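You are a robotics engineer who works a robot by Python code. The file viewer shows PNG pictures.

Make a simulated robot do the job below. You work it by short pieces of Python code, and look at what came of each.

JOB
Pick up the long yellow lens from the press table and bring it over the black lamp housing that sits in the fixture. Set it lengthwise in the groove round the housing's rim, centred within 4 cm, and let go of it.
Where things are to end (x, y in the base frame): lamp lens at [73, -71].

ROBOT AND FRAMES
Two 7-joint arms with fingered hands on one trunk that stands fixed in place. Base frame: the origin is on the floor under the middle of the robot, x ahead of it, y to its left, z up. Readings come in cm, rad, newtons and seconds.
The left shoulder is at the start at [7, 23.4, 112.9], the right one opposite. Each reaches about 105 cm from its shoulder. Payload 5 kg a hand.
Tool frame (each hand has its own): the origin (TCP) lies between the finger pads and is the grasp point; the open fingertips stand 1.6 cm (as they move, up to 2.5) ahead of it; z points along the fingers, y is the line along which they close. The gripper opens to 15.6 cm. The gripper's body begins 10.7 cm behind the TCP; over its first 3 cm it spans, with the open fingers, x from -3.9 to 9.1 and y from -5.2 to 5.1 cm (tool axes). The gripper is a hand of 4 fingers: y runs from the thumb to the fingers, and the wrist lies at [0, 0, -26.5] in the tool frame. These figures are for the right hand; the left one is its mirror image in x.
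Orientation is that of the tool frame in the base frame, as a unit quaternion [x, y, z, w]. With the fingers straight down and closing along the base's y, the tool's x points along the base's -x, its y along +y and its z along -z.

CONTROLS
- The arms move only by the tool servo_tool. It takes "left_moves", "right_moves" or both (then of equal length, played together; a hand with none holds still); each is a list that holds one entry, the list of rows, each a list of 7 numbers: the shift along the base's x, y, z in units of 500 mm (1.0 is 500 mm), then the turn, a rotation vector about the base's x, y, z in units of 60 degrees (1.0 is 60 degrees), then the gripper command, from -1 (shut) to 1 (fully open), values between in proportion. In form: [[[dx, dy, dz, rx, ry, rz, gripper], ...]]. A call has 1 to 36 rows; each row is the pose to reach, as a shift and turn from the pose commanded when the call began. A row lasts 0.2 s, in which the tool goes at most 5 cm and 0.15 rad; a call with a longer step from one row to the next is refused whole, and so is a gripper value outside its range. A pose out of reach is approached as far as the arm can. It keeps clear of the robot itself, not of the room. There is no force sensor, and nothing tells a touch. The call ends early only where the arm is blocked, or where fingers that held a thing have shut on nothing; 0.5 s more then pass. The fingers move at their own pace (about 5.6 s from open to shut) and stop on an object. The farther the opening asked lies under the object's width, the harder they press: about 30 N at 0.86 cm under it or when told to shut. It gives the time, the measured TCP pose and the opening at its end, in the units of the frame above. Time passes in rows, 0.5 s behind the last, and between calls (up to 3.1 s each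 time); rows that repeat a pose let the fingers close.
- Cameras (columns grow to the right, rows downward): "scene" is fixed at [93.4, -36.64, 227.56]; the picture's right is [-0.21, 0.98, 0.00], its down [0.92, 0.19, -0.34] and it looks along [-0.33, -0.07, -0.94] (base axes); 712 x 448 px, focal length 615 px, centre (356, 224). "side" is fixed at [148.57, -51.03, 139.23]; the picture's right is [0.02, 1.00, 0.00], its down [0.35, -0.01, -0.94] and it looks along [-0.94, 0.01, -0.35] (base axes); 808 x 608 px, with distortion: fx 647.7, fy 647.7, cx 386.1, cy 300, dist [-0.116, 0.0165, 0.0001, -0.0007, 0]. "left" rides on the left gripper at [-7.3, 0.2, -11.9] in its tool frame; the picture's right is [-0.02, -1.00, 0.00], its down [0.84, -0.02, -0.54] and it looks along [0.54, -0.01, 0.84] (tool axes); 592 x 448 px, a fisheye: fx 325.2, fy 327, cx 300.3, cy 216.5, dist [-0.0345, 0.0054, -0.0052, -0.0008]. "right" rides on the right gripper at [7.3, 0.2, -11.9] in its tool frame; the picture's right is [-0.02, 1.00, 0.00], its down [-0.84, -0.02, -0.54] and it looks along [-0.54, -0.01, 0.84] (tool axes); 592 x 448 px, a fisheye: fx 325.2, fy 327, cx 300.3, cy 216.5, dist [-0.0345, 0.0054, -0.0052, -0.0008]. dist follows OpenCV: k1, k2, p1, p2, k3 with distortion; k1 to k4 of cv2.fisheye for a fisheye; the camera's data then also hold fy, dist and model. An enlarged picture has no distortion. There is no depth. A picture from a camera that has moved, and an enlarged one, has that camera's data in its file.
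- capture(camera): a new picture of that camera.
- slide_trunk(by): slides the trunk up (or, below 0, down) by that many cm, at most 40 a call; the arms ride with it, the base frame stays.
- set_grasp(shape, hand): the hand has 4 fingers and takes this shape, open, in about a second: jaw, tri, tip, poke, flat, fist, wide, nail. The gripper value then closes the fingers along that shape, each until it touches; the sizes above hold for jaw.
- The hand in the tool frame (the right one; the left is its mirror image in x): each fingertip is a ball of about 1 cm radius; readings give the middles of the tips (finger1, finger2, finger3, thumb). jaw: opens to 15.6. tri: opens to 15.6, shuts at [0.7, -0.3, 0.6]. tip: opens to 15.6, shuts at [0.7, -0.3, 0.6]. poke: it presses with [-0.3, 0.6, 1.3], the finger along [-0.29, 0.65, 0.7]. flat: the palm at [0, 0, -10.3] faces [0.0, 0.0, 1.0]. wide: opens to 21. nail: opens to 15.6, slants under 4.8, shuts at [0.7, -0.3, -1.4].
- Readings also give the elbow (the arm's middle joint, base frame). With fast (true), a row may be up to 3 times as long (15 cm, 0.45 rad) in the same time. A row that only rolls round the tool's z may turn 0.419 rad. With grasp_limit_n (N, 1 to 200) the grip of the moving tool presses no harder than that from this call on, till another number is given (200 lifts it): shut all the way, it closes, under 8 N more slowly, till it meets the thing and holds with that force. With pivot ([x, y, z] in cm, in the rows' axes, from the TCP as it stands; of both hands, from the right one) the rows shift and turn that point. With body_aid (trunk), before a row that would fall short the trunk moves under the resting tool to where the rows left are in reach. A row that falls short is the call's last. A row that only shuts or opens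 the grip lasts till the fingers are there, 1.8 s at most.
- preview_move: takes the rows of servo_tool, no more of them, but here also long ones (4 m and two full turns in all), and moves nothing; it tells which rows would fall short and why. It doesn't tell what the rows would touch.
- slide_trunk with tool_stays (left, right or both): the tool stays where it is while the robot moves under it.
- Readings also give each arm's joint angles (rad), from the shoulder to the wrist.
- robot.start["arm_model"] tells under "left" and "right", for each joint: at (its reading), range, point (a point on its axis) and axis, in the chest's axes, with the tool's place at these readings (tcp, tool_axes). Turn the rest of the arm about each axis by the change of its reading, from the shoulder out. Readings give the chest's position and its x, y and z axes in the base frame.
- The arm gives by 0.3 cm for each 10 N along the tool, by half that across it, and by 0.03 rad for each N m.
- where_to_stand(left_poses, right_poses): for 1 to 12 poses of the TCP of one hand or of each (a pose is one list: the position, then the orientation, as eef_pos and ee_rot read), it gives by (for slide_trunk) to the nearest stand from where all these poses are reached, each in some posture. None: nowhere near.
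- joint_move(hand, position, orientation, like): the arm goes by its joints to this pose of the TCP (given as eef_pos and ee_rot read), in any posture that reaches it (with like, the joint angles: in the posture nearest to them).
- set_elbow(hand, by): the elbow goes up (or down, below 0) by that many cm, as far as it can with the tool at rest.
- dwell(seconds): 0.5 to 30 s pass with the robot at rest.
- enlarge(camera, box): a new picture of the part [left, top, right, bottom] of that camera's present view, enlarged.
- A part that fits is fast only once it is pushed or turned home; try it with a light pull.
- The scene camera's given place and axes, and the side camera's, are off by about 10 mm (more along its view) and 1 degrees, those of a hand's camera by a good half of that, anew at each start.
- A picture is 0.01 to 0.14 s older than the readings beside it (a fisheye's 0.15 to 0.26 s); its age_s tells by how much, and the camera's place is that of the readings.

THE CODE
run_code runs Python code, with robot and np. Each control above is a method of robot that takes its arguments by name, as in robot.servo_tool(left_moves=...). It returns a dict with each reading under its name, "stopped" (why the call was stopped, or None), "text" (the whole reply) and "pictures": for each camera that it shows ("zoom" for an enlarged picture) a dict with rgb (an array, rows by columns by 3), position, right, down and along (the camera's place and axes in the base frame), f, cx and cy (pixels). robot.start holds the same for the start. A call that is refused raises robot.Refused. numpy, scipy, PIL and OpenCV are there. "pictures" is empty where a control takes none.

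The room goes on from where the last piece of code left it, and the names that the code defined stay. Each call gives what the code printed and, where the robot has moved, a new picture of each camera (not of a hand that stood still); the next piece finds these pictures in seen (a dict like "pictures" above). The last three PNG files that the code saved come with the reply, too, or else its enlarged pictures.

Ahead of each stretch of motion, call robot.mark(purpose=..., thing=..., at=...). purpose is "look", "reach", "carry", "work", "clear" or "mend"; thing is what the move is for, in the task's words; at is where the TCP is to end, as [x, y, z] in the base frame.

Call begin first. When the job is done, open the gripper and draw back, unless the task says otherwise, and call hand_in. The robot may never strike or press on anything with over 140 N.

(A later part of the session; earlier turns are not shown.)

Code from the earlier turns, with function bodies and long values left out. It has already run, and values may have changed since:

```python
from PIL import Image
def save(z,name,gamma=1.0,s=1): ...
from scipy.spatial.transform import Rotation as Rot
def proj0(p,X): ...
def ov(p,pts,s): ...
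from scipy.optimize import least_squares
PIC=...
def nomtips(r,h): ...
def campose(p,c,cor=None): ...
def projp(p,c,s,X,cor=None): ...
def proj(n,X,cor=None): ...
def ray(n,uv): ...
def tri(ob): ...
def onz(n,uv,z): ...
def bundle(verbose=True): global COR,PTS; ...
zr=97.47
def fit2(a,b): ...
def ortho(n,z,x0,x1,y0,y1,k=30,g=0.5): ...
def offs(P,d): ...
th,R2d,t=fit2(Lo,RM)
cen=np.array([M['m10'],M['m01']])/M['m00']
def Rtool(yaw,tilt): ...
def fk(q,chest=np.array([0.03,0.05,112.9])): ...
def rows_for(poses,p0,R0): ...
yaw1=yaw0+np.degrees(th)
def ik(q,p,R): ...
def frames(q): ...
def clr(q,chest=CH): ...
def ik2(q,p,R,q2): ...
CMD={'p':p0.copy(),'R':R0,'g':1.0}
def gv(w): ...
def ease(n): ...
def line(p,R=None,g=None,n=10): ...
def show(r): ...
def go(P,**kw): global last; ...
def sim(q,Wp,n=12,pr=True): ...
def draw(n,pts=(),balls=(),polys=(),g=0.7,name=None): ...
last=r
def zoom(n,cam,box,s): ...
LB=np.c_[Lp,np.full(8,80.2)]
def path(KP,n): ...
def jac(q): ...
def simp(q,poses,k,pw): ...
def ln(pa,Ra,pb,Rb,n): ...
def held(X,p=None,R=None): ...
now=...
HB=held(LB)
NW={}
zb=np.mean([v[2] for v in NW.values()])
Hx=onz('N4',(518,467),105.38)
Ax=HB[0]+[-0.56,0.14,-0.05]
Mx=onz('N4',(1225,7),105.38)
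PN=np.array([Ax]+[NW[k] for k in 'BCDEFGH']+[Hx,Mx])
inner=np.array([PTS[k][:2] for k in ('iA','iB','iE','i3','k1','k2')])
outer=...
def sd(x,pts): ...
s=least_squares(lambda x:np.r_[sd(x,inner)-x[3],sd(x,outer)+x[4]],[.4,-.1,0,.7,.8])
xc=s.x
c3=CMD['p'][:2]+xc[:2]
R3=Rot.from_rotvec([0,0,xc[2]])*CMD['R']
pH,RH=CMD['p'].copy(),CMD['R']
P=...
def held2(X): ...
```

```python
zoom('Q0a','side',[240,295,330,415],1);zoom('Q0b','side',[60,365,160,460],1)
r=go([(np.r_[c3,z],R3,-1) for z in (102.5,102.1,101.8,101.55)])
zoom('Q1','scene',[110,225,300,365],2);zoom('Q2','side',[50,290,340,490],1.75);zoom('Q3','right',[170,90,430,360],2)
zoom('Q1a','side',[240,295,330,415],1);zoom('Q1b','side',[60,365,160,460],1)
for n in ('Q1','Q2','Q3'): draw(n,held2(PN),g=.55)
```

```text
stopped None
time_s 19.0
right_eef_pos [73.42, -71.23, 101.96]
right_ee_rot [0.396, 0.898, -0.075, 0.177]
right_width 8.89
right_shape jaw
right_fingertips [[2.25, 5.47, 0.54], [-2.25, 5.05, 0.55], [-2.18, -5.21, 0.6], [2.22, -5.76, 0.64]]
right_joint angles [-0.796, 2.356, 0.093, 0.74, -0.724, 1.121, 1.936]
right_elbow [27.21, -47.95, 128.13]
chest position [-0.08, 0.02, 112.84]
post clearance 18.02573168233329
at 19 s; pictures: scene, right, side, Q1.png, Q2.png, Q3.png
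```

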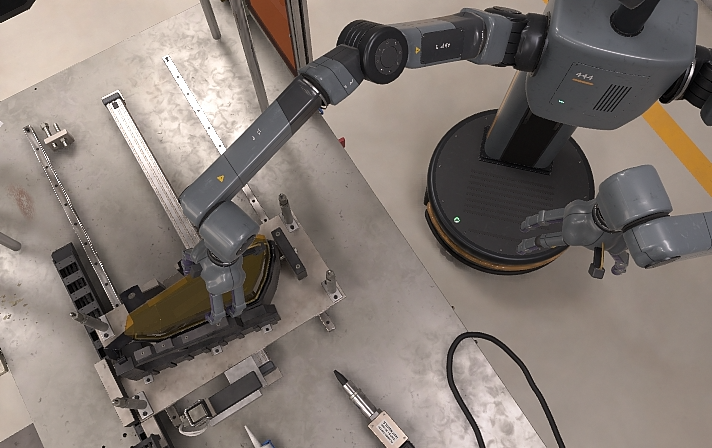

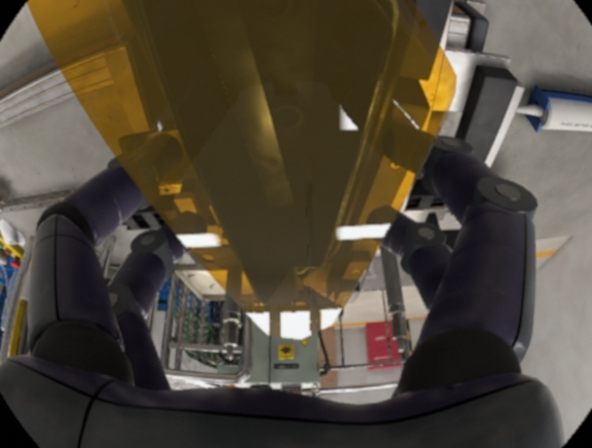

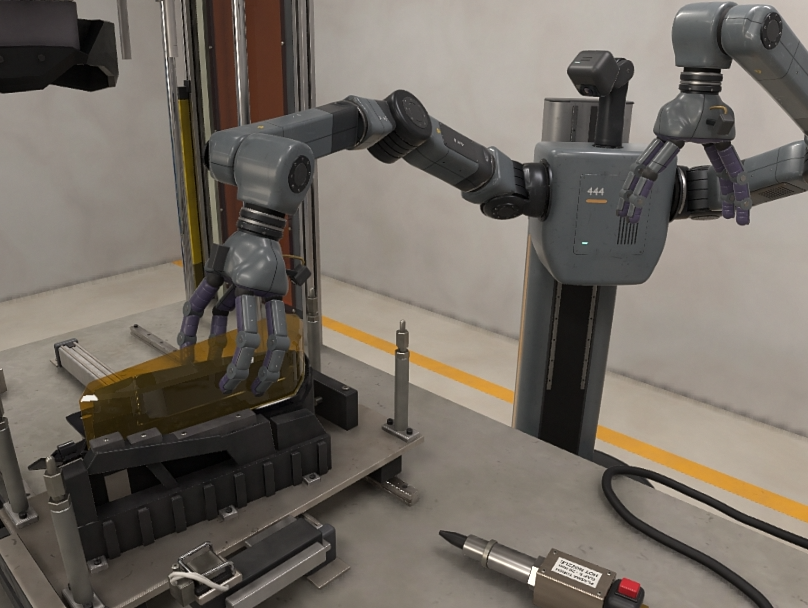

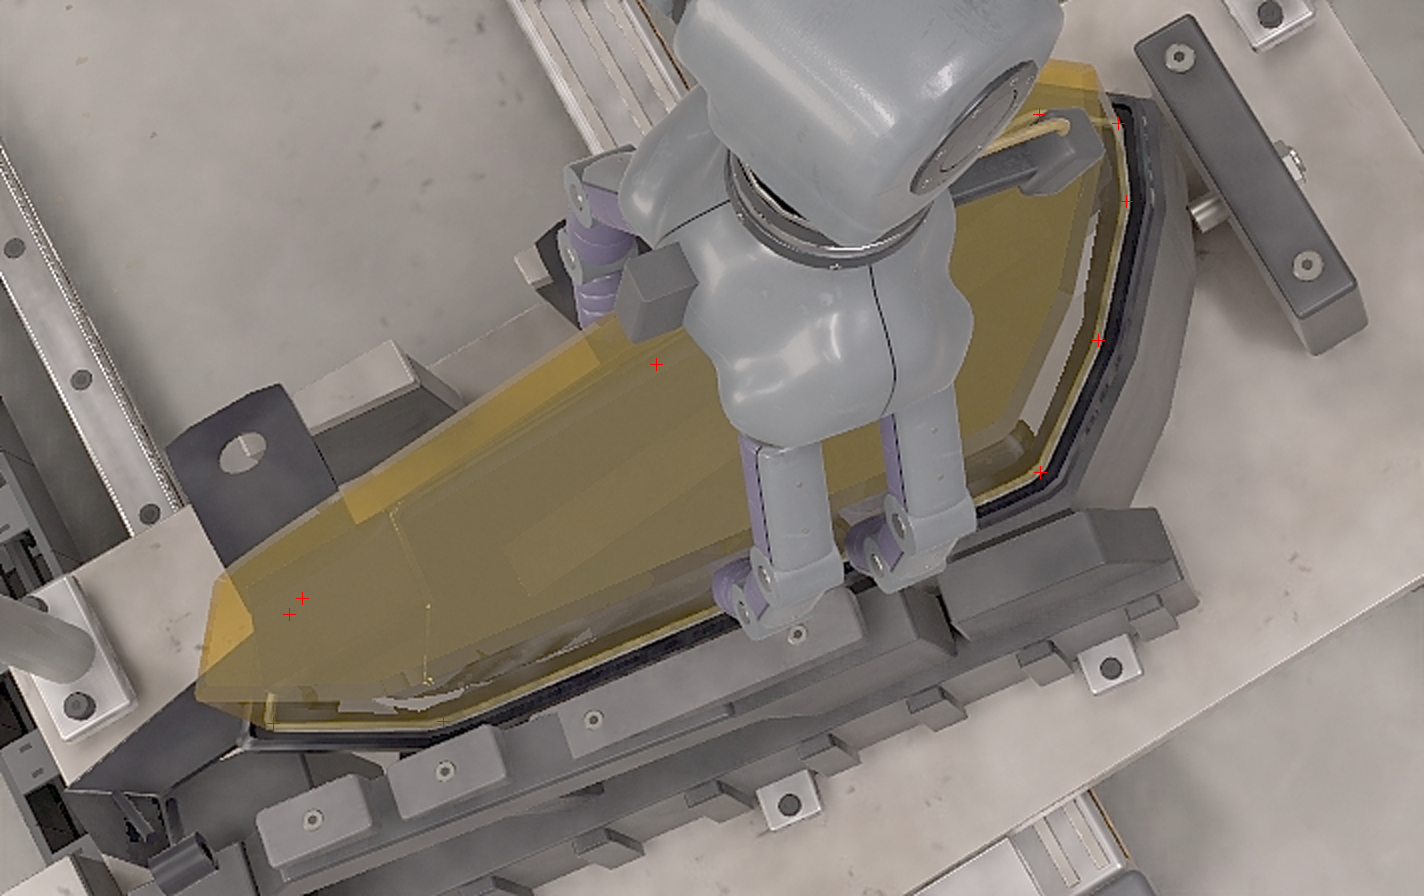

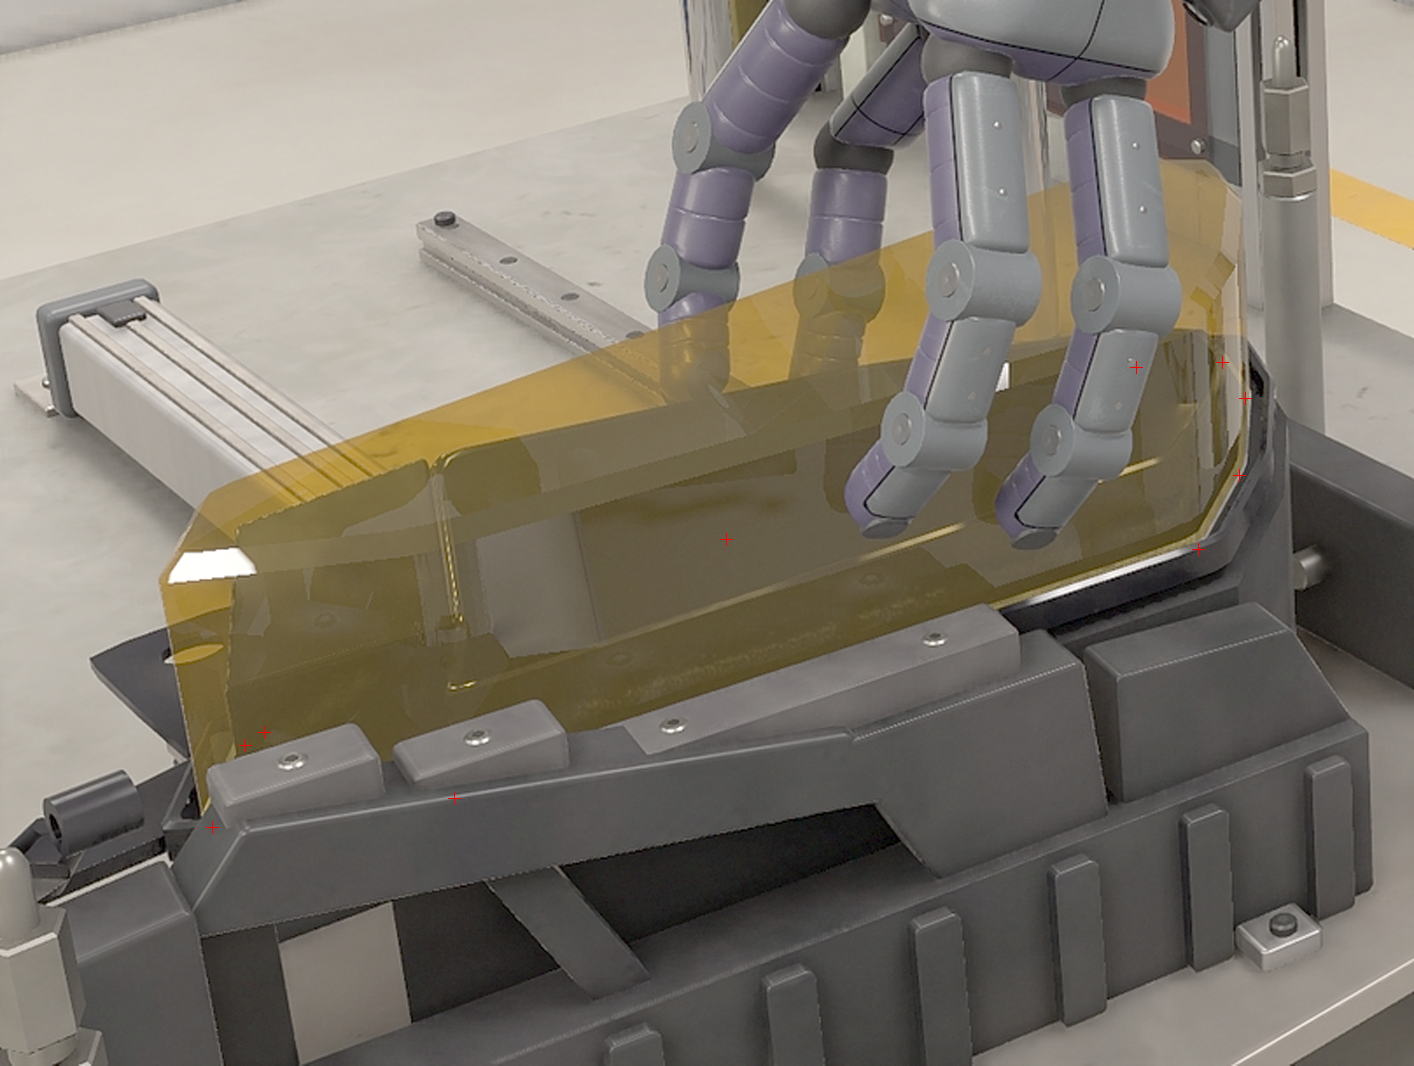

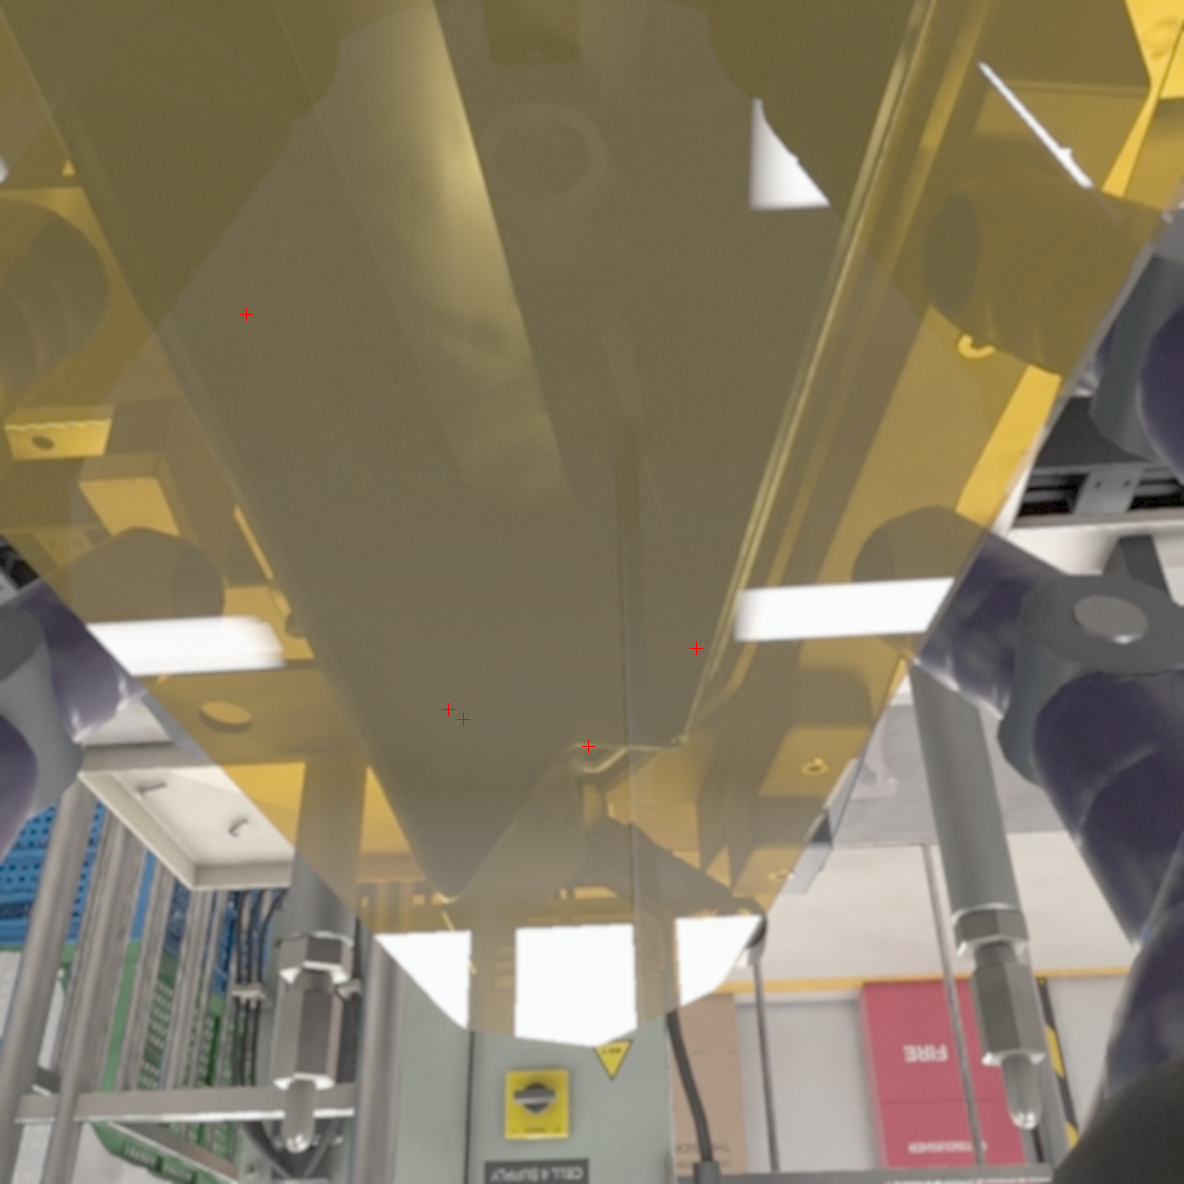

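```python
gm=lambda n:((PIC[n][0]['rgb']/255.)**.55*255).astype(np.uint8)
Image.fromarray(np.hstack([gm('Q0a'),gm('Q1a')])).save('ea.png');Image.fromarray(np.hstack([gm('Q0b'),gm('Q1b')])).save('eb.png')
```

```text
at 19 s; pictures: ea.png, eb.png
```

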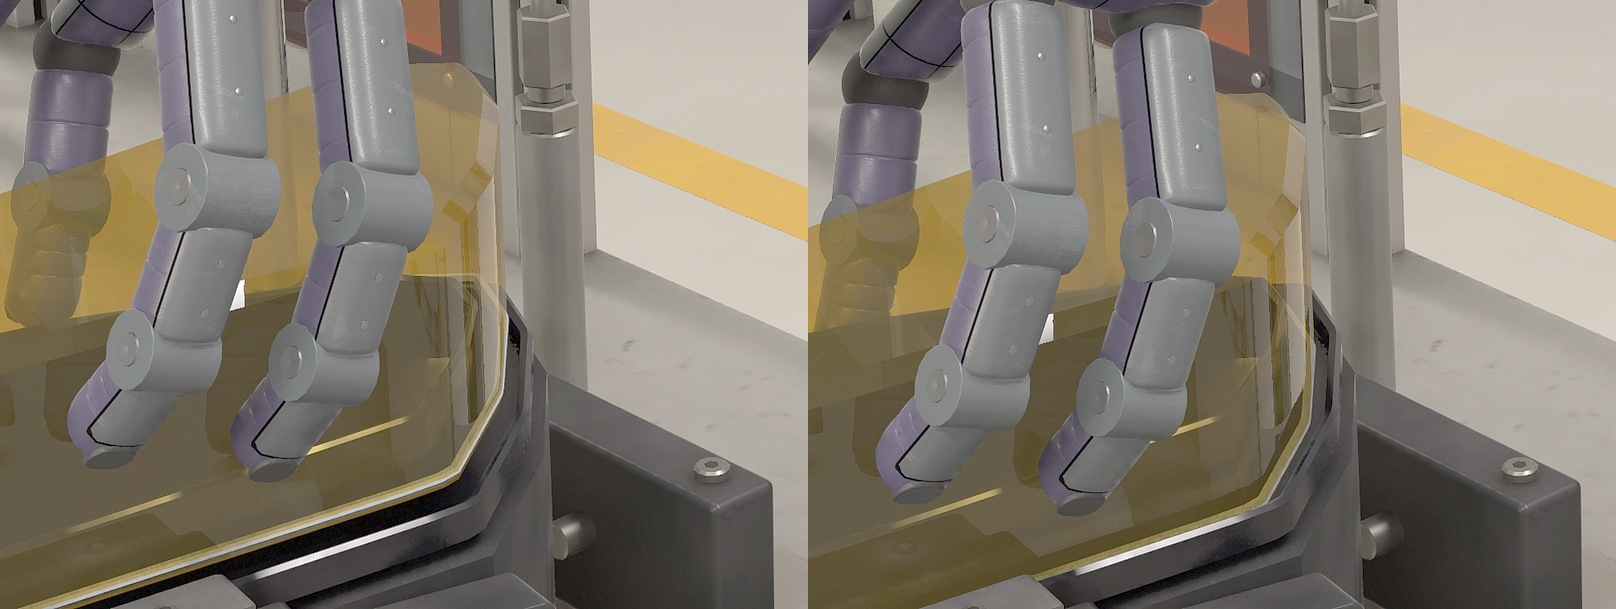

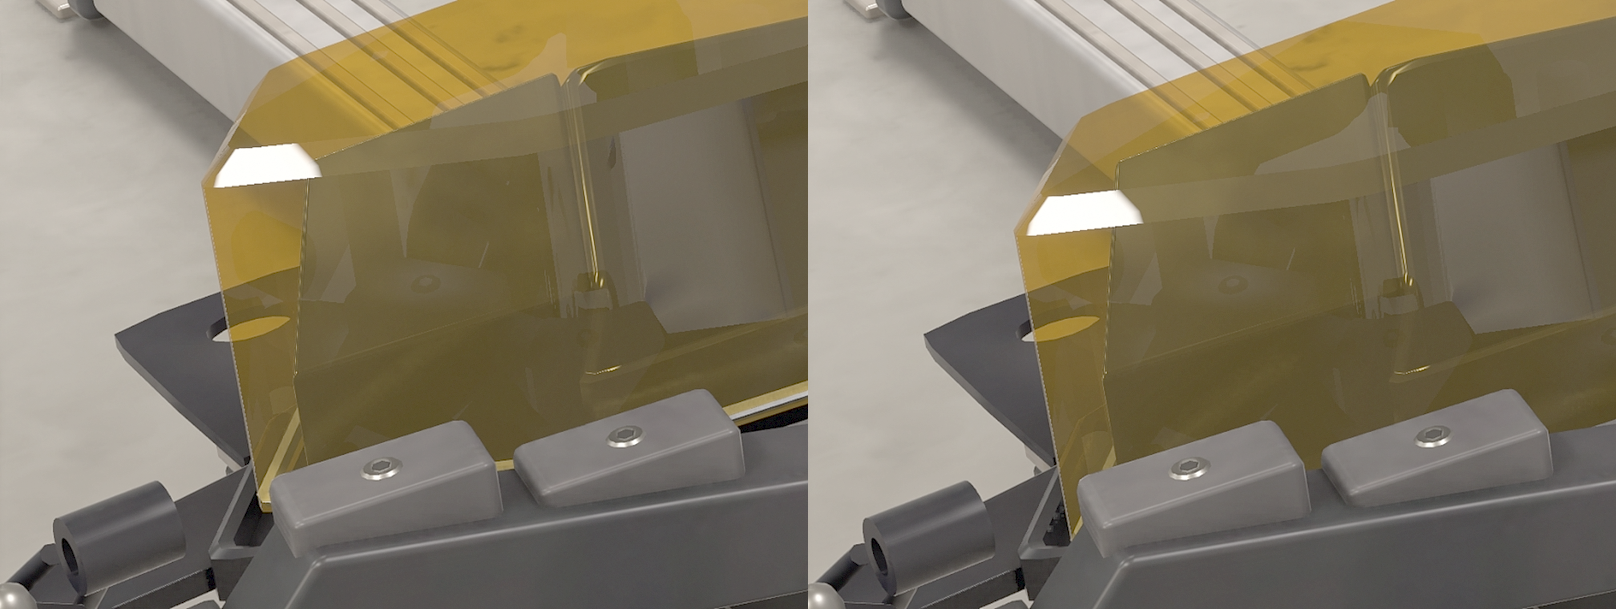

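```python
yw=yaw1+np.degrees(xc[2])
KR=np.array([[*c3,101.9,yw],[c3[0]-.7,c3[1]+.77,108,yw],[66,-63,119,yw]])
Pr=[(k[:3],R3,gv(13.5)) for k in path(KR,11)]
Qs=simp(last['right_joint angles'],Pr,.2,3);mc=min(clr(q)[0] for q in Qs);print('predicted post distance',mc)
assert mc>12
robot.mark(purpose='clear',thing='lamp lens',at=[66,-63,119])
r=go([(CMD['p'],R3,gv(13.5))])
if r['right_width']>12 and not r['stopped']:
    r=go(Pr)
zoom('T1','scene',[110,225,300,365],2);zoom('T2','side',[50,290,340,490],1.75)
draw('T1',g=.55);draw('T2',g=.55)
```

```text
predicted post distance 15.339538577084868
stopped None
time_s 20.6
right_eef_pos [73.45, -71.36, 101.54]
right_ee_rot [0.396, 0.898, -0.075, 0.176]
right_width 13.5
right_shape jaw
right_fingertips [[2.17, 7.66, 0.61], [-2.24, 7.72, 0.68], [-2.23, -7.67, 0.6], [2.12, -7.65, 0.63]]
right_joint angles [-0.798, 2.356, 0.091, 0.744, -0.726, 1.117, 1.937]
right_elbow [27.0, -47.96, 128.25]
chest position [-0.04, -0.02, 112.83]
post clearance 18.03195863660301
stopped None
time_s 23.3
right_eef_pos [66.0, -63.08, 118.97]
right_ee_rot [0.396, 0.898, -0.076, 0.177]
right_width 13.5
right_shape jaw
right_fingertips [[2.17, 7.66, 0.61], [-2.24, 7.72, 0.68], [-2.23, -7.67, 0.6], [2.12, -7.65, 0.63]]
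right_joint angles [-0.318, 2.386, 0.091, 1.023, -0.944, 1.379, 2.096]
right_elbow [18.17, -46.88, 136.35]
chest position [-0.03, -0.03, 112.8]
post clearance 15.109700712791987
at 23 s; pictures: scene, right, side, T1.png, T2.png
```

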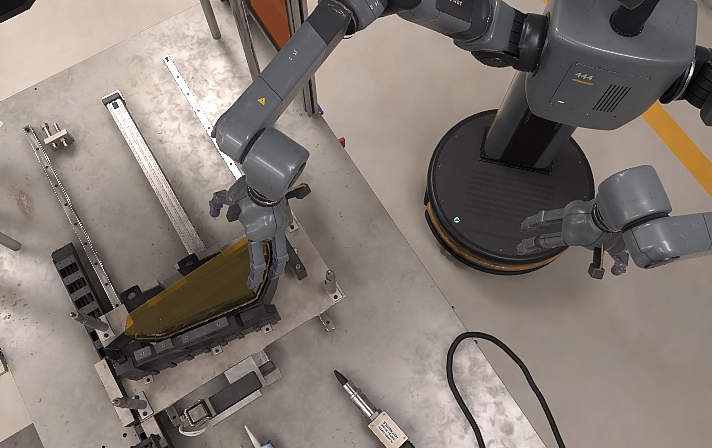

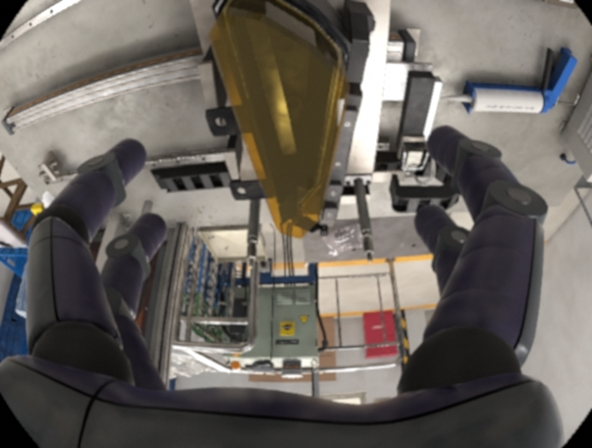

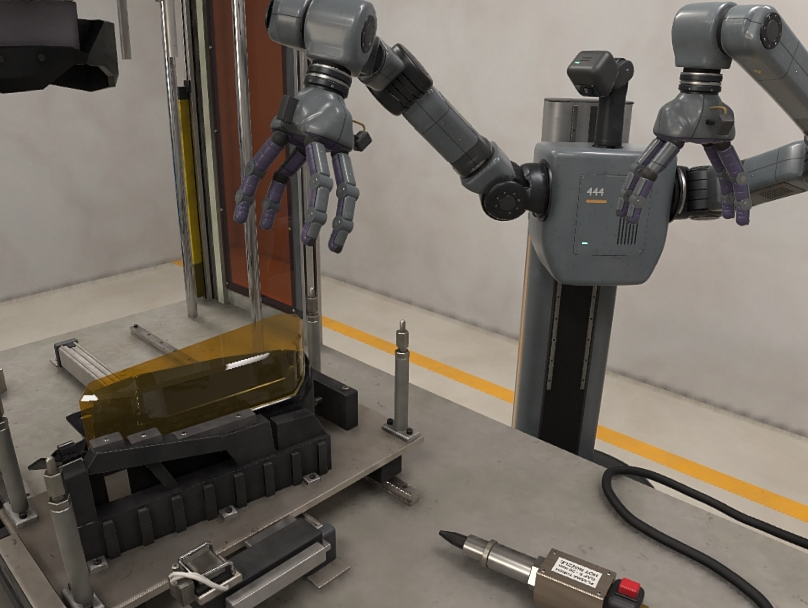

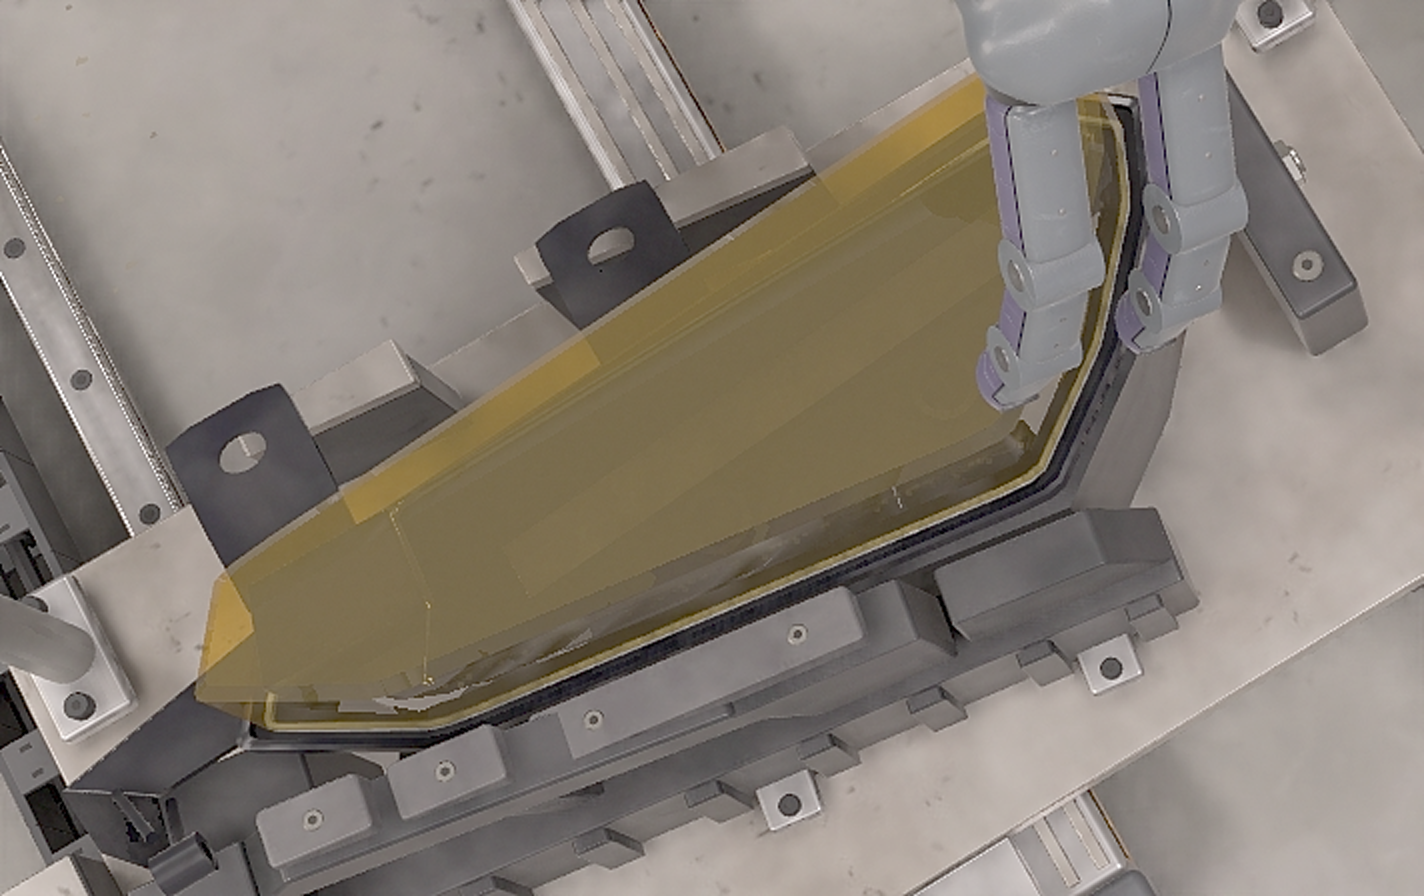

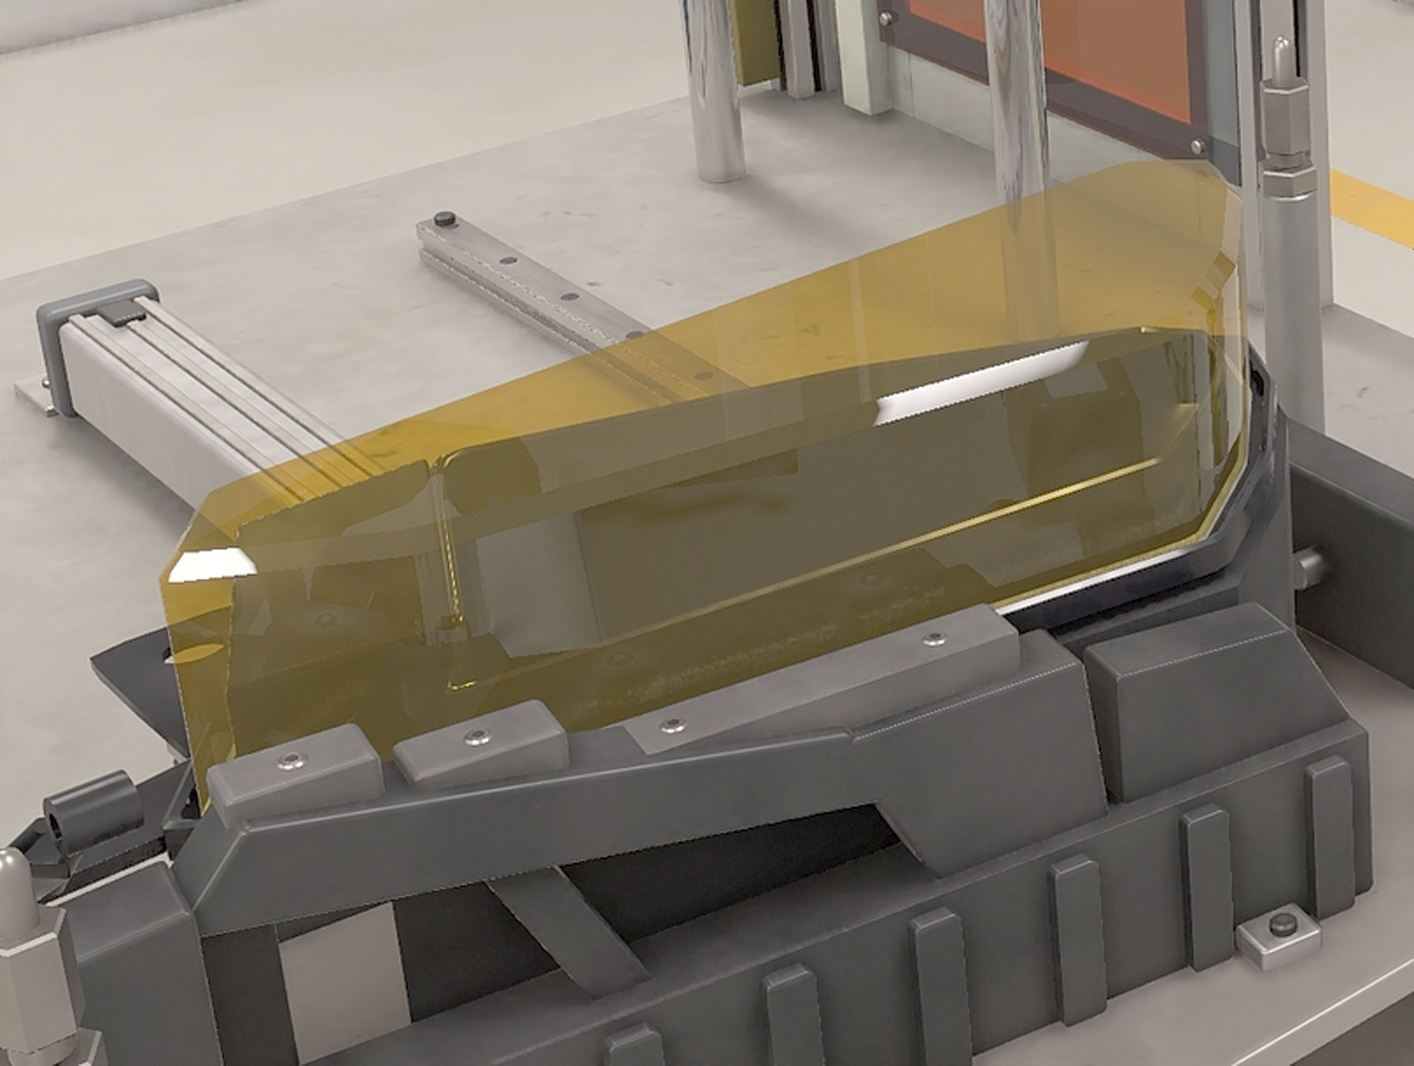

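```python
fin={'B':(1118,123),'C':(1126,200),'E':(1040,470),'F':(441,724),'G':(269,724)}
Fp=np.array([onz('T1',uv,97.15)[:2] for uv in fin.values()])
thf,Rf,tf=fit2(np.array([PTS[k][:2] for k in fin]),Fp)
cf=Rf@cen+tf;print('centre',cf,'off',np.linalg.norm(cf-[73,-71]),'yaw vs groove',np.degrees(thf-th))
print('top heights',tri({'T1':(197,697),'T2':(161,582)}))
zoom('T3','right',[180,0,390,250],2);draw('T3',g=.55)
```

```text
centre [ 73.10821921 -71.85793716] off 0.8647355470399952 yaw vs groove 0.2955317146966232
top heights [ 85.78030041 -84.62624281 103.63759898]
at 23 s; pictures: T3.png
```

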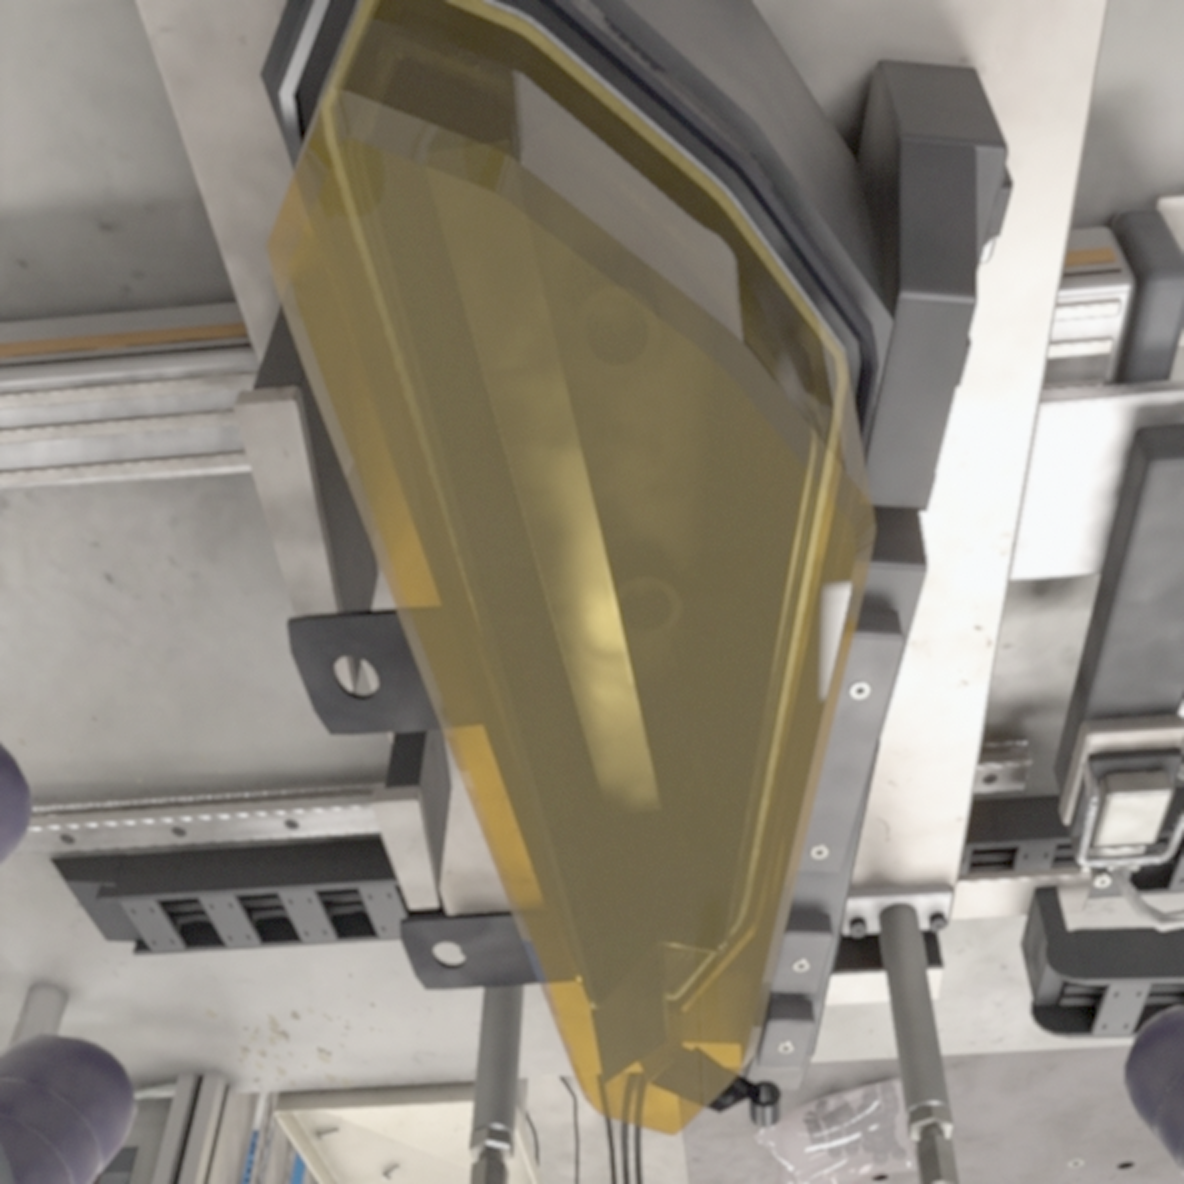

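Request:
hand_in()

```text
Handed in.
```

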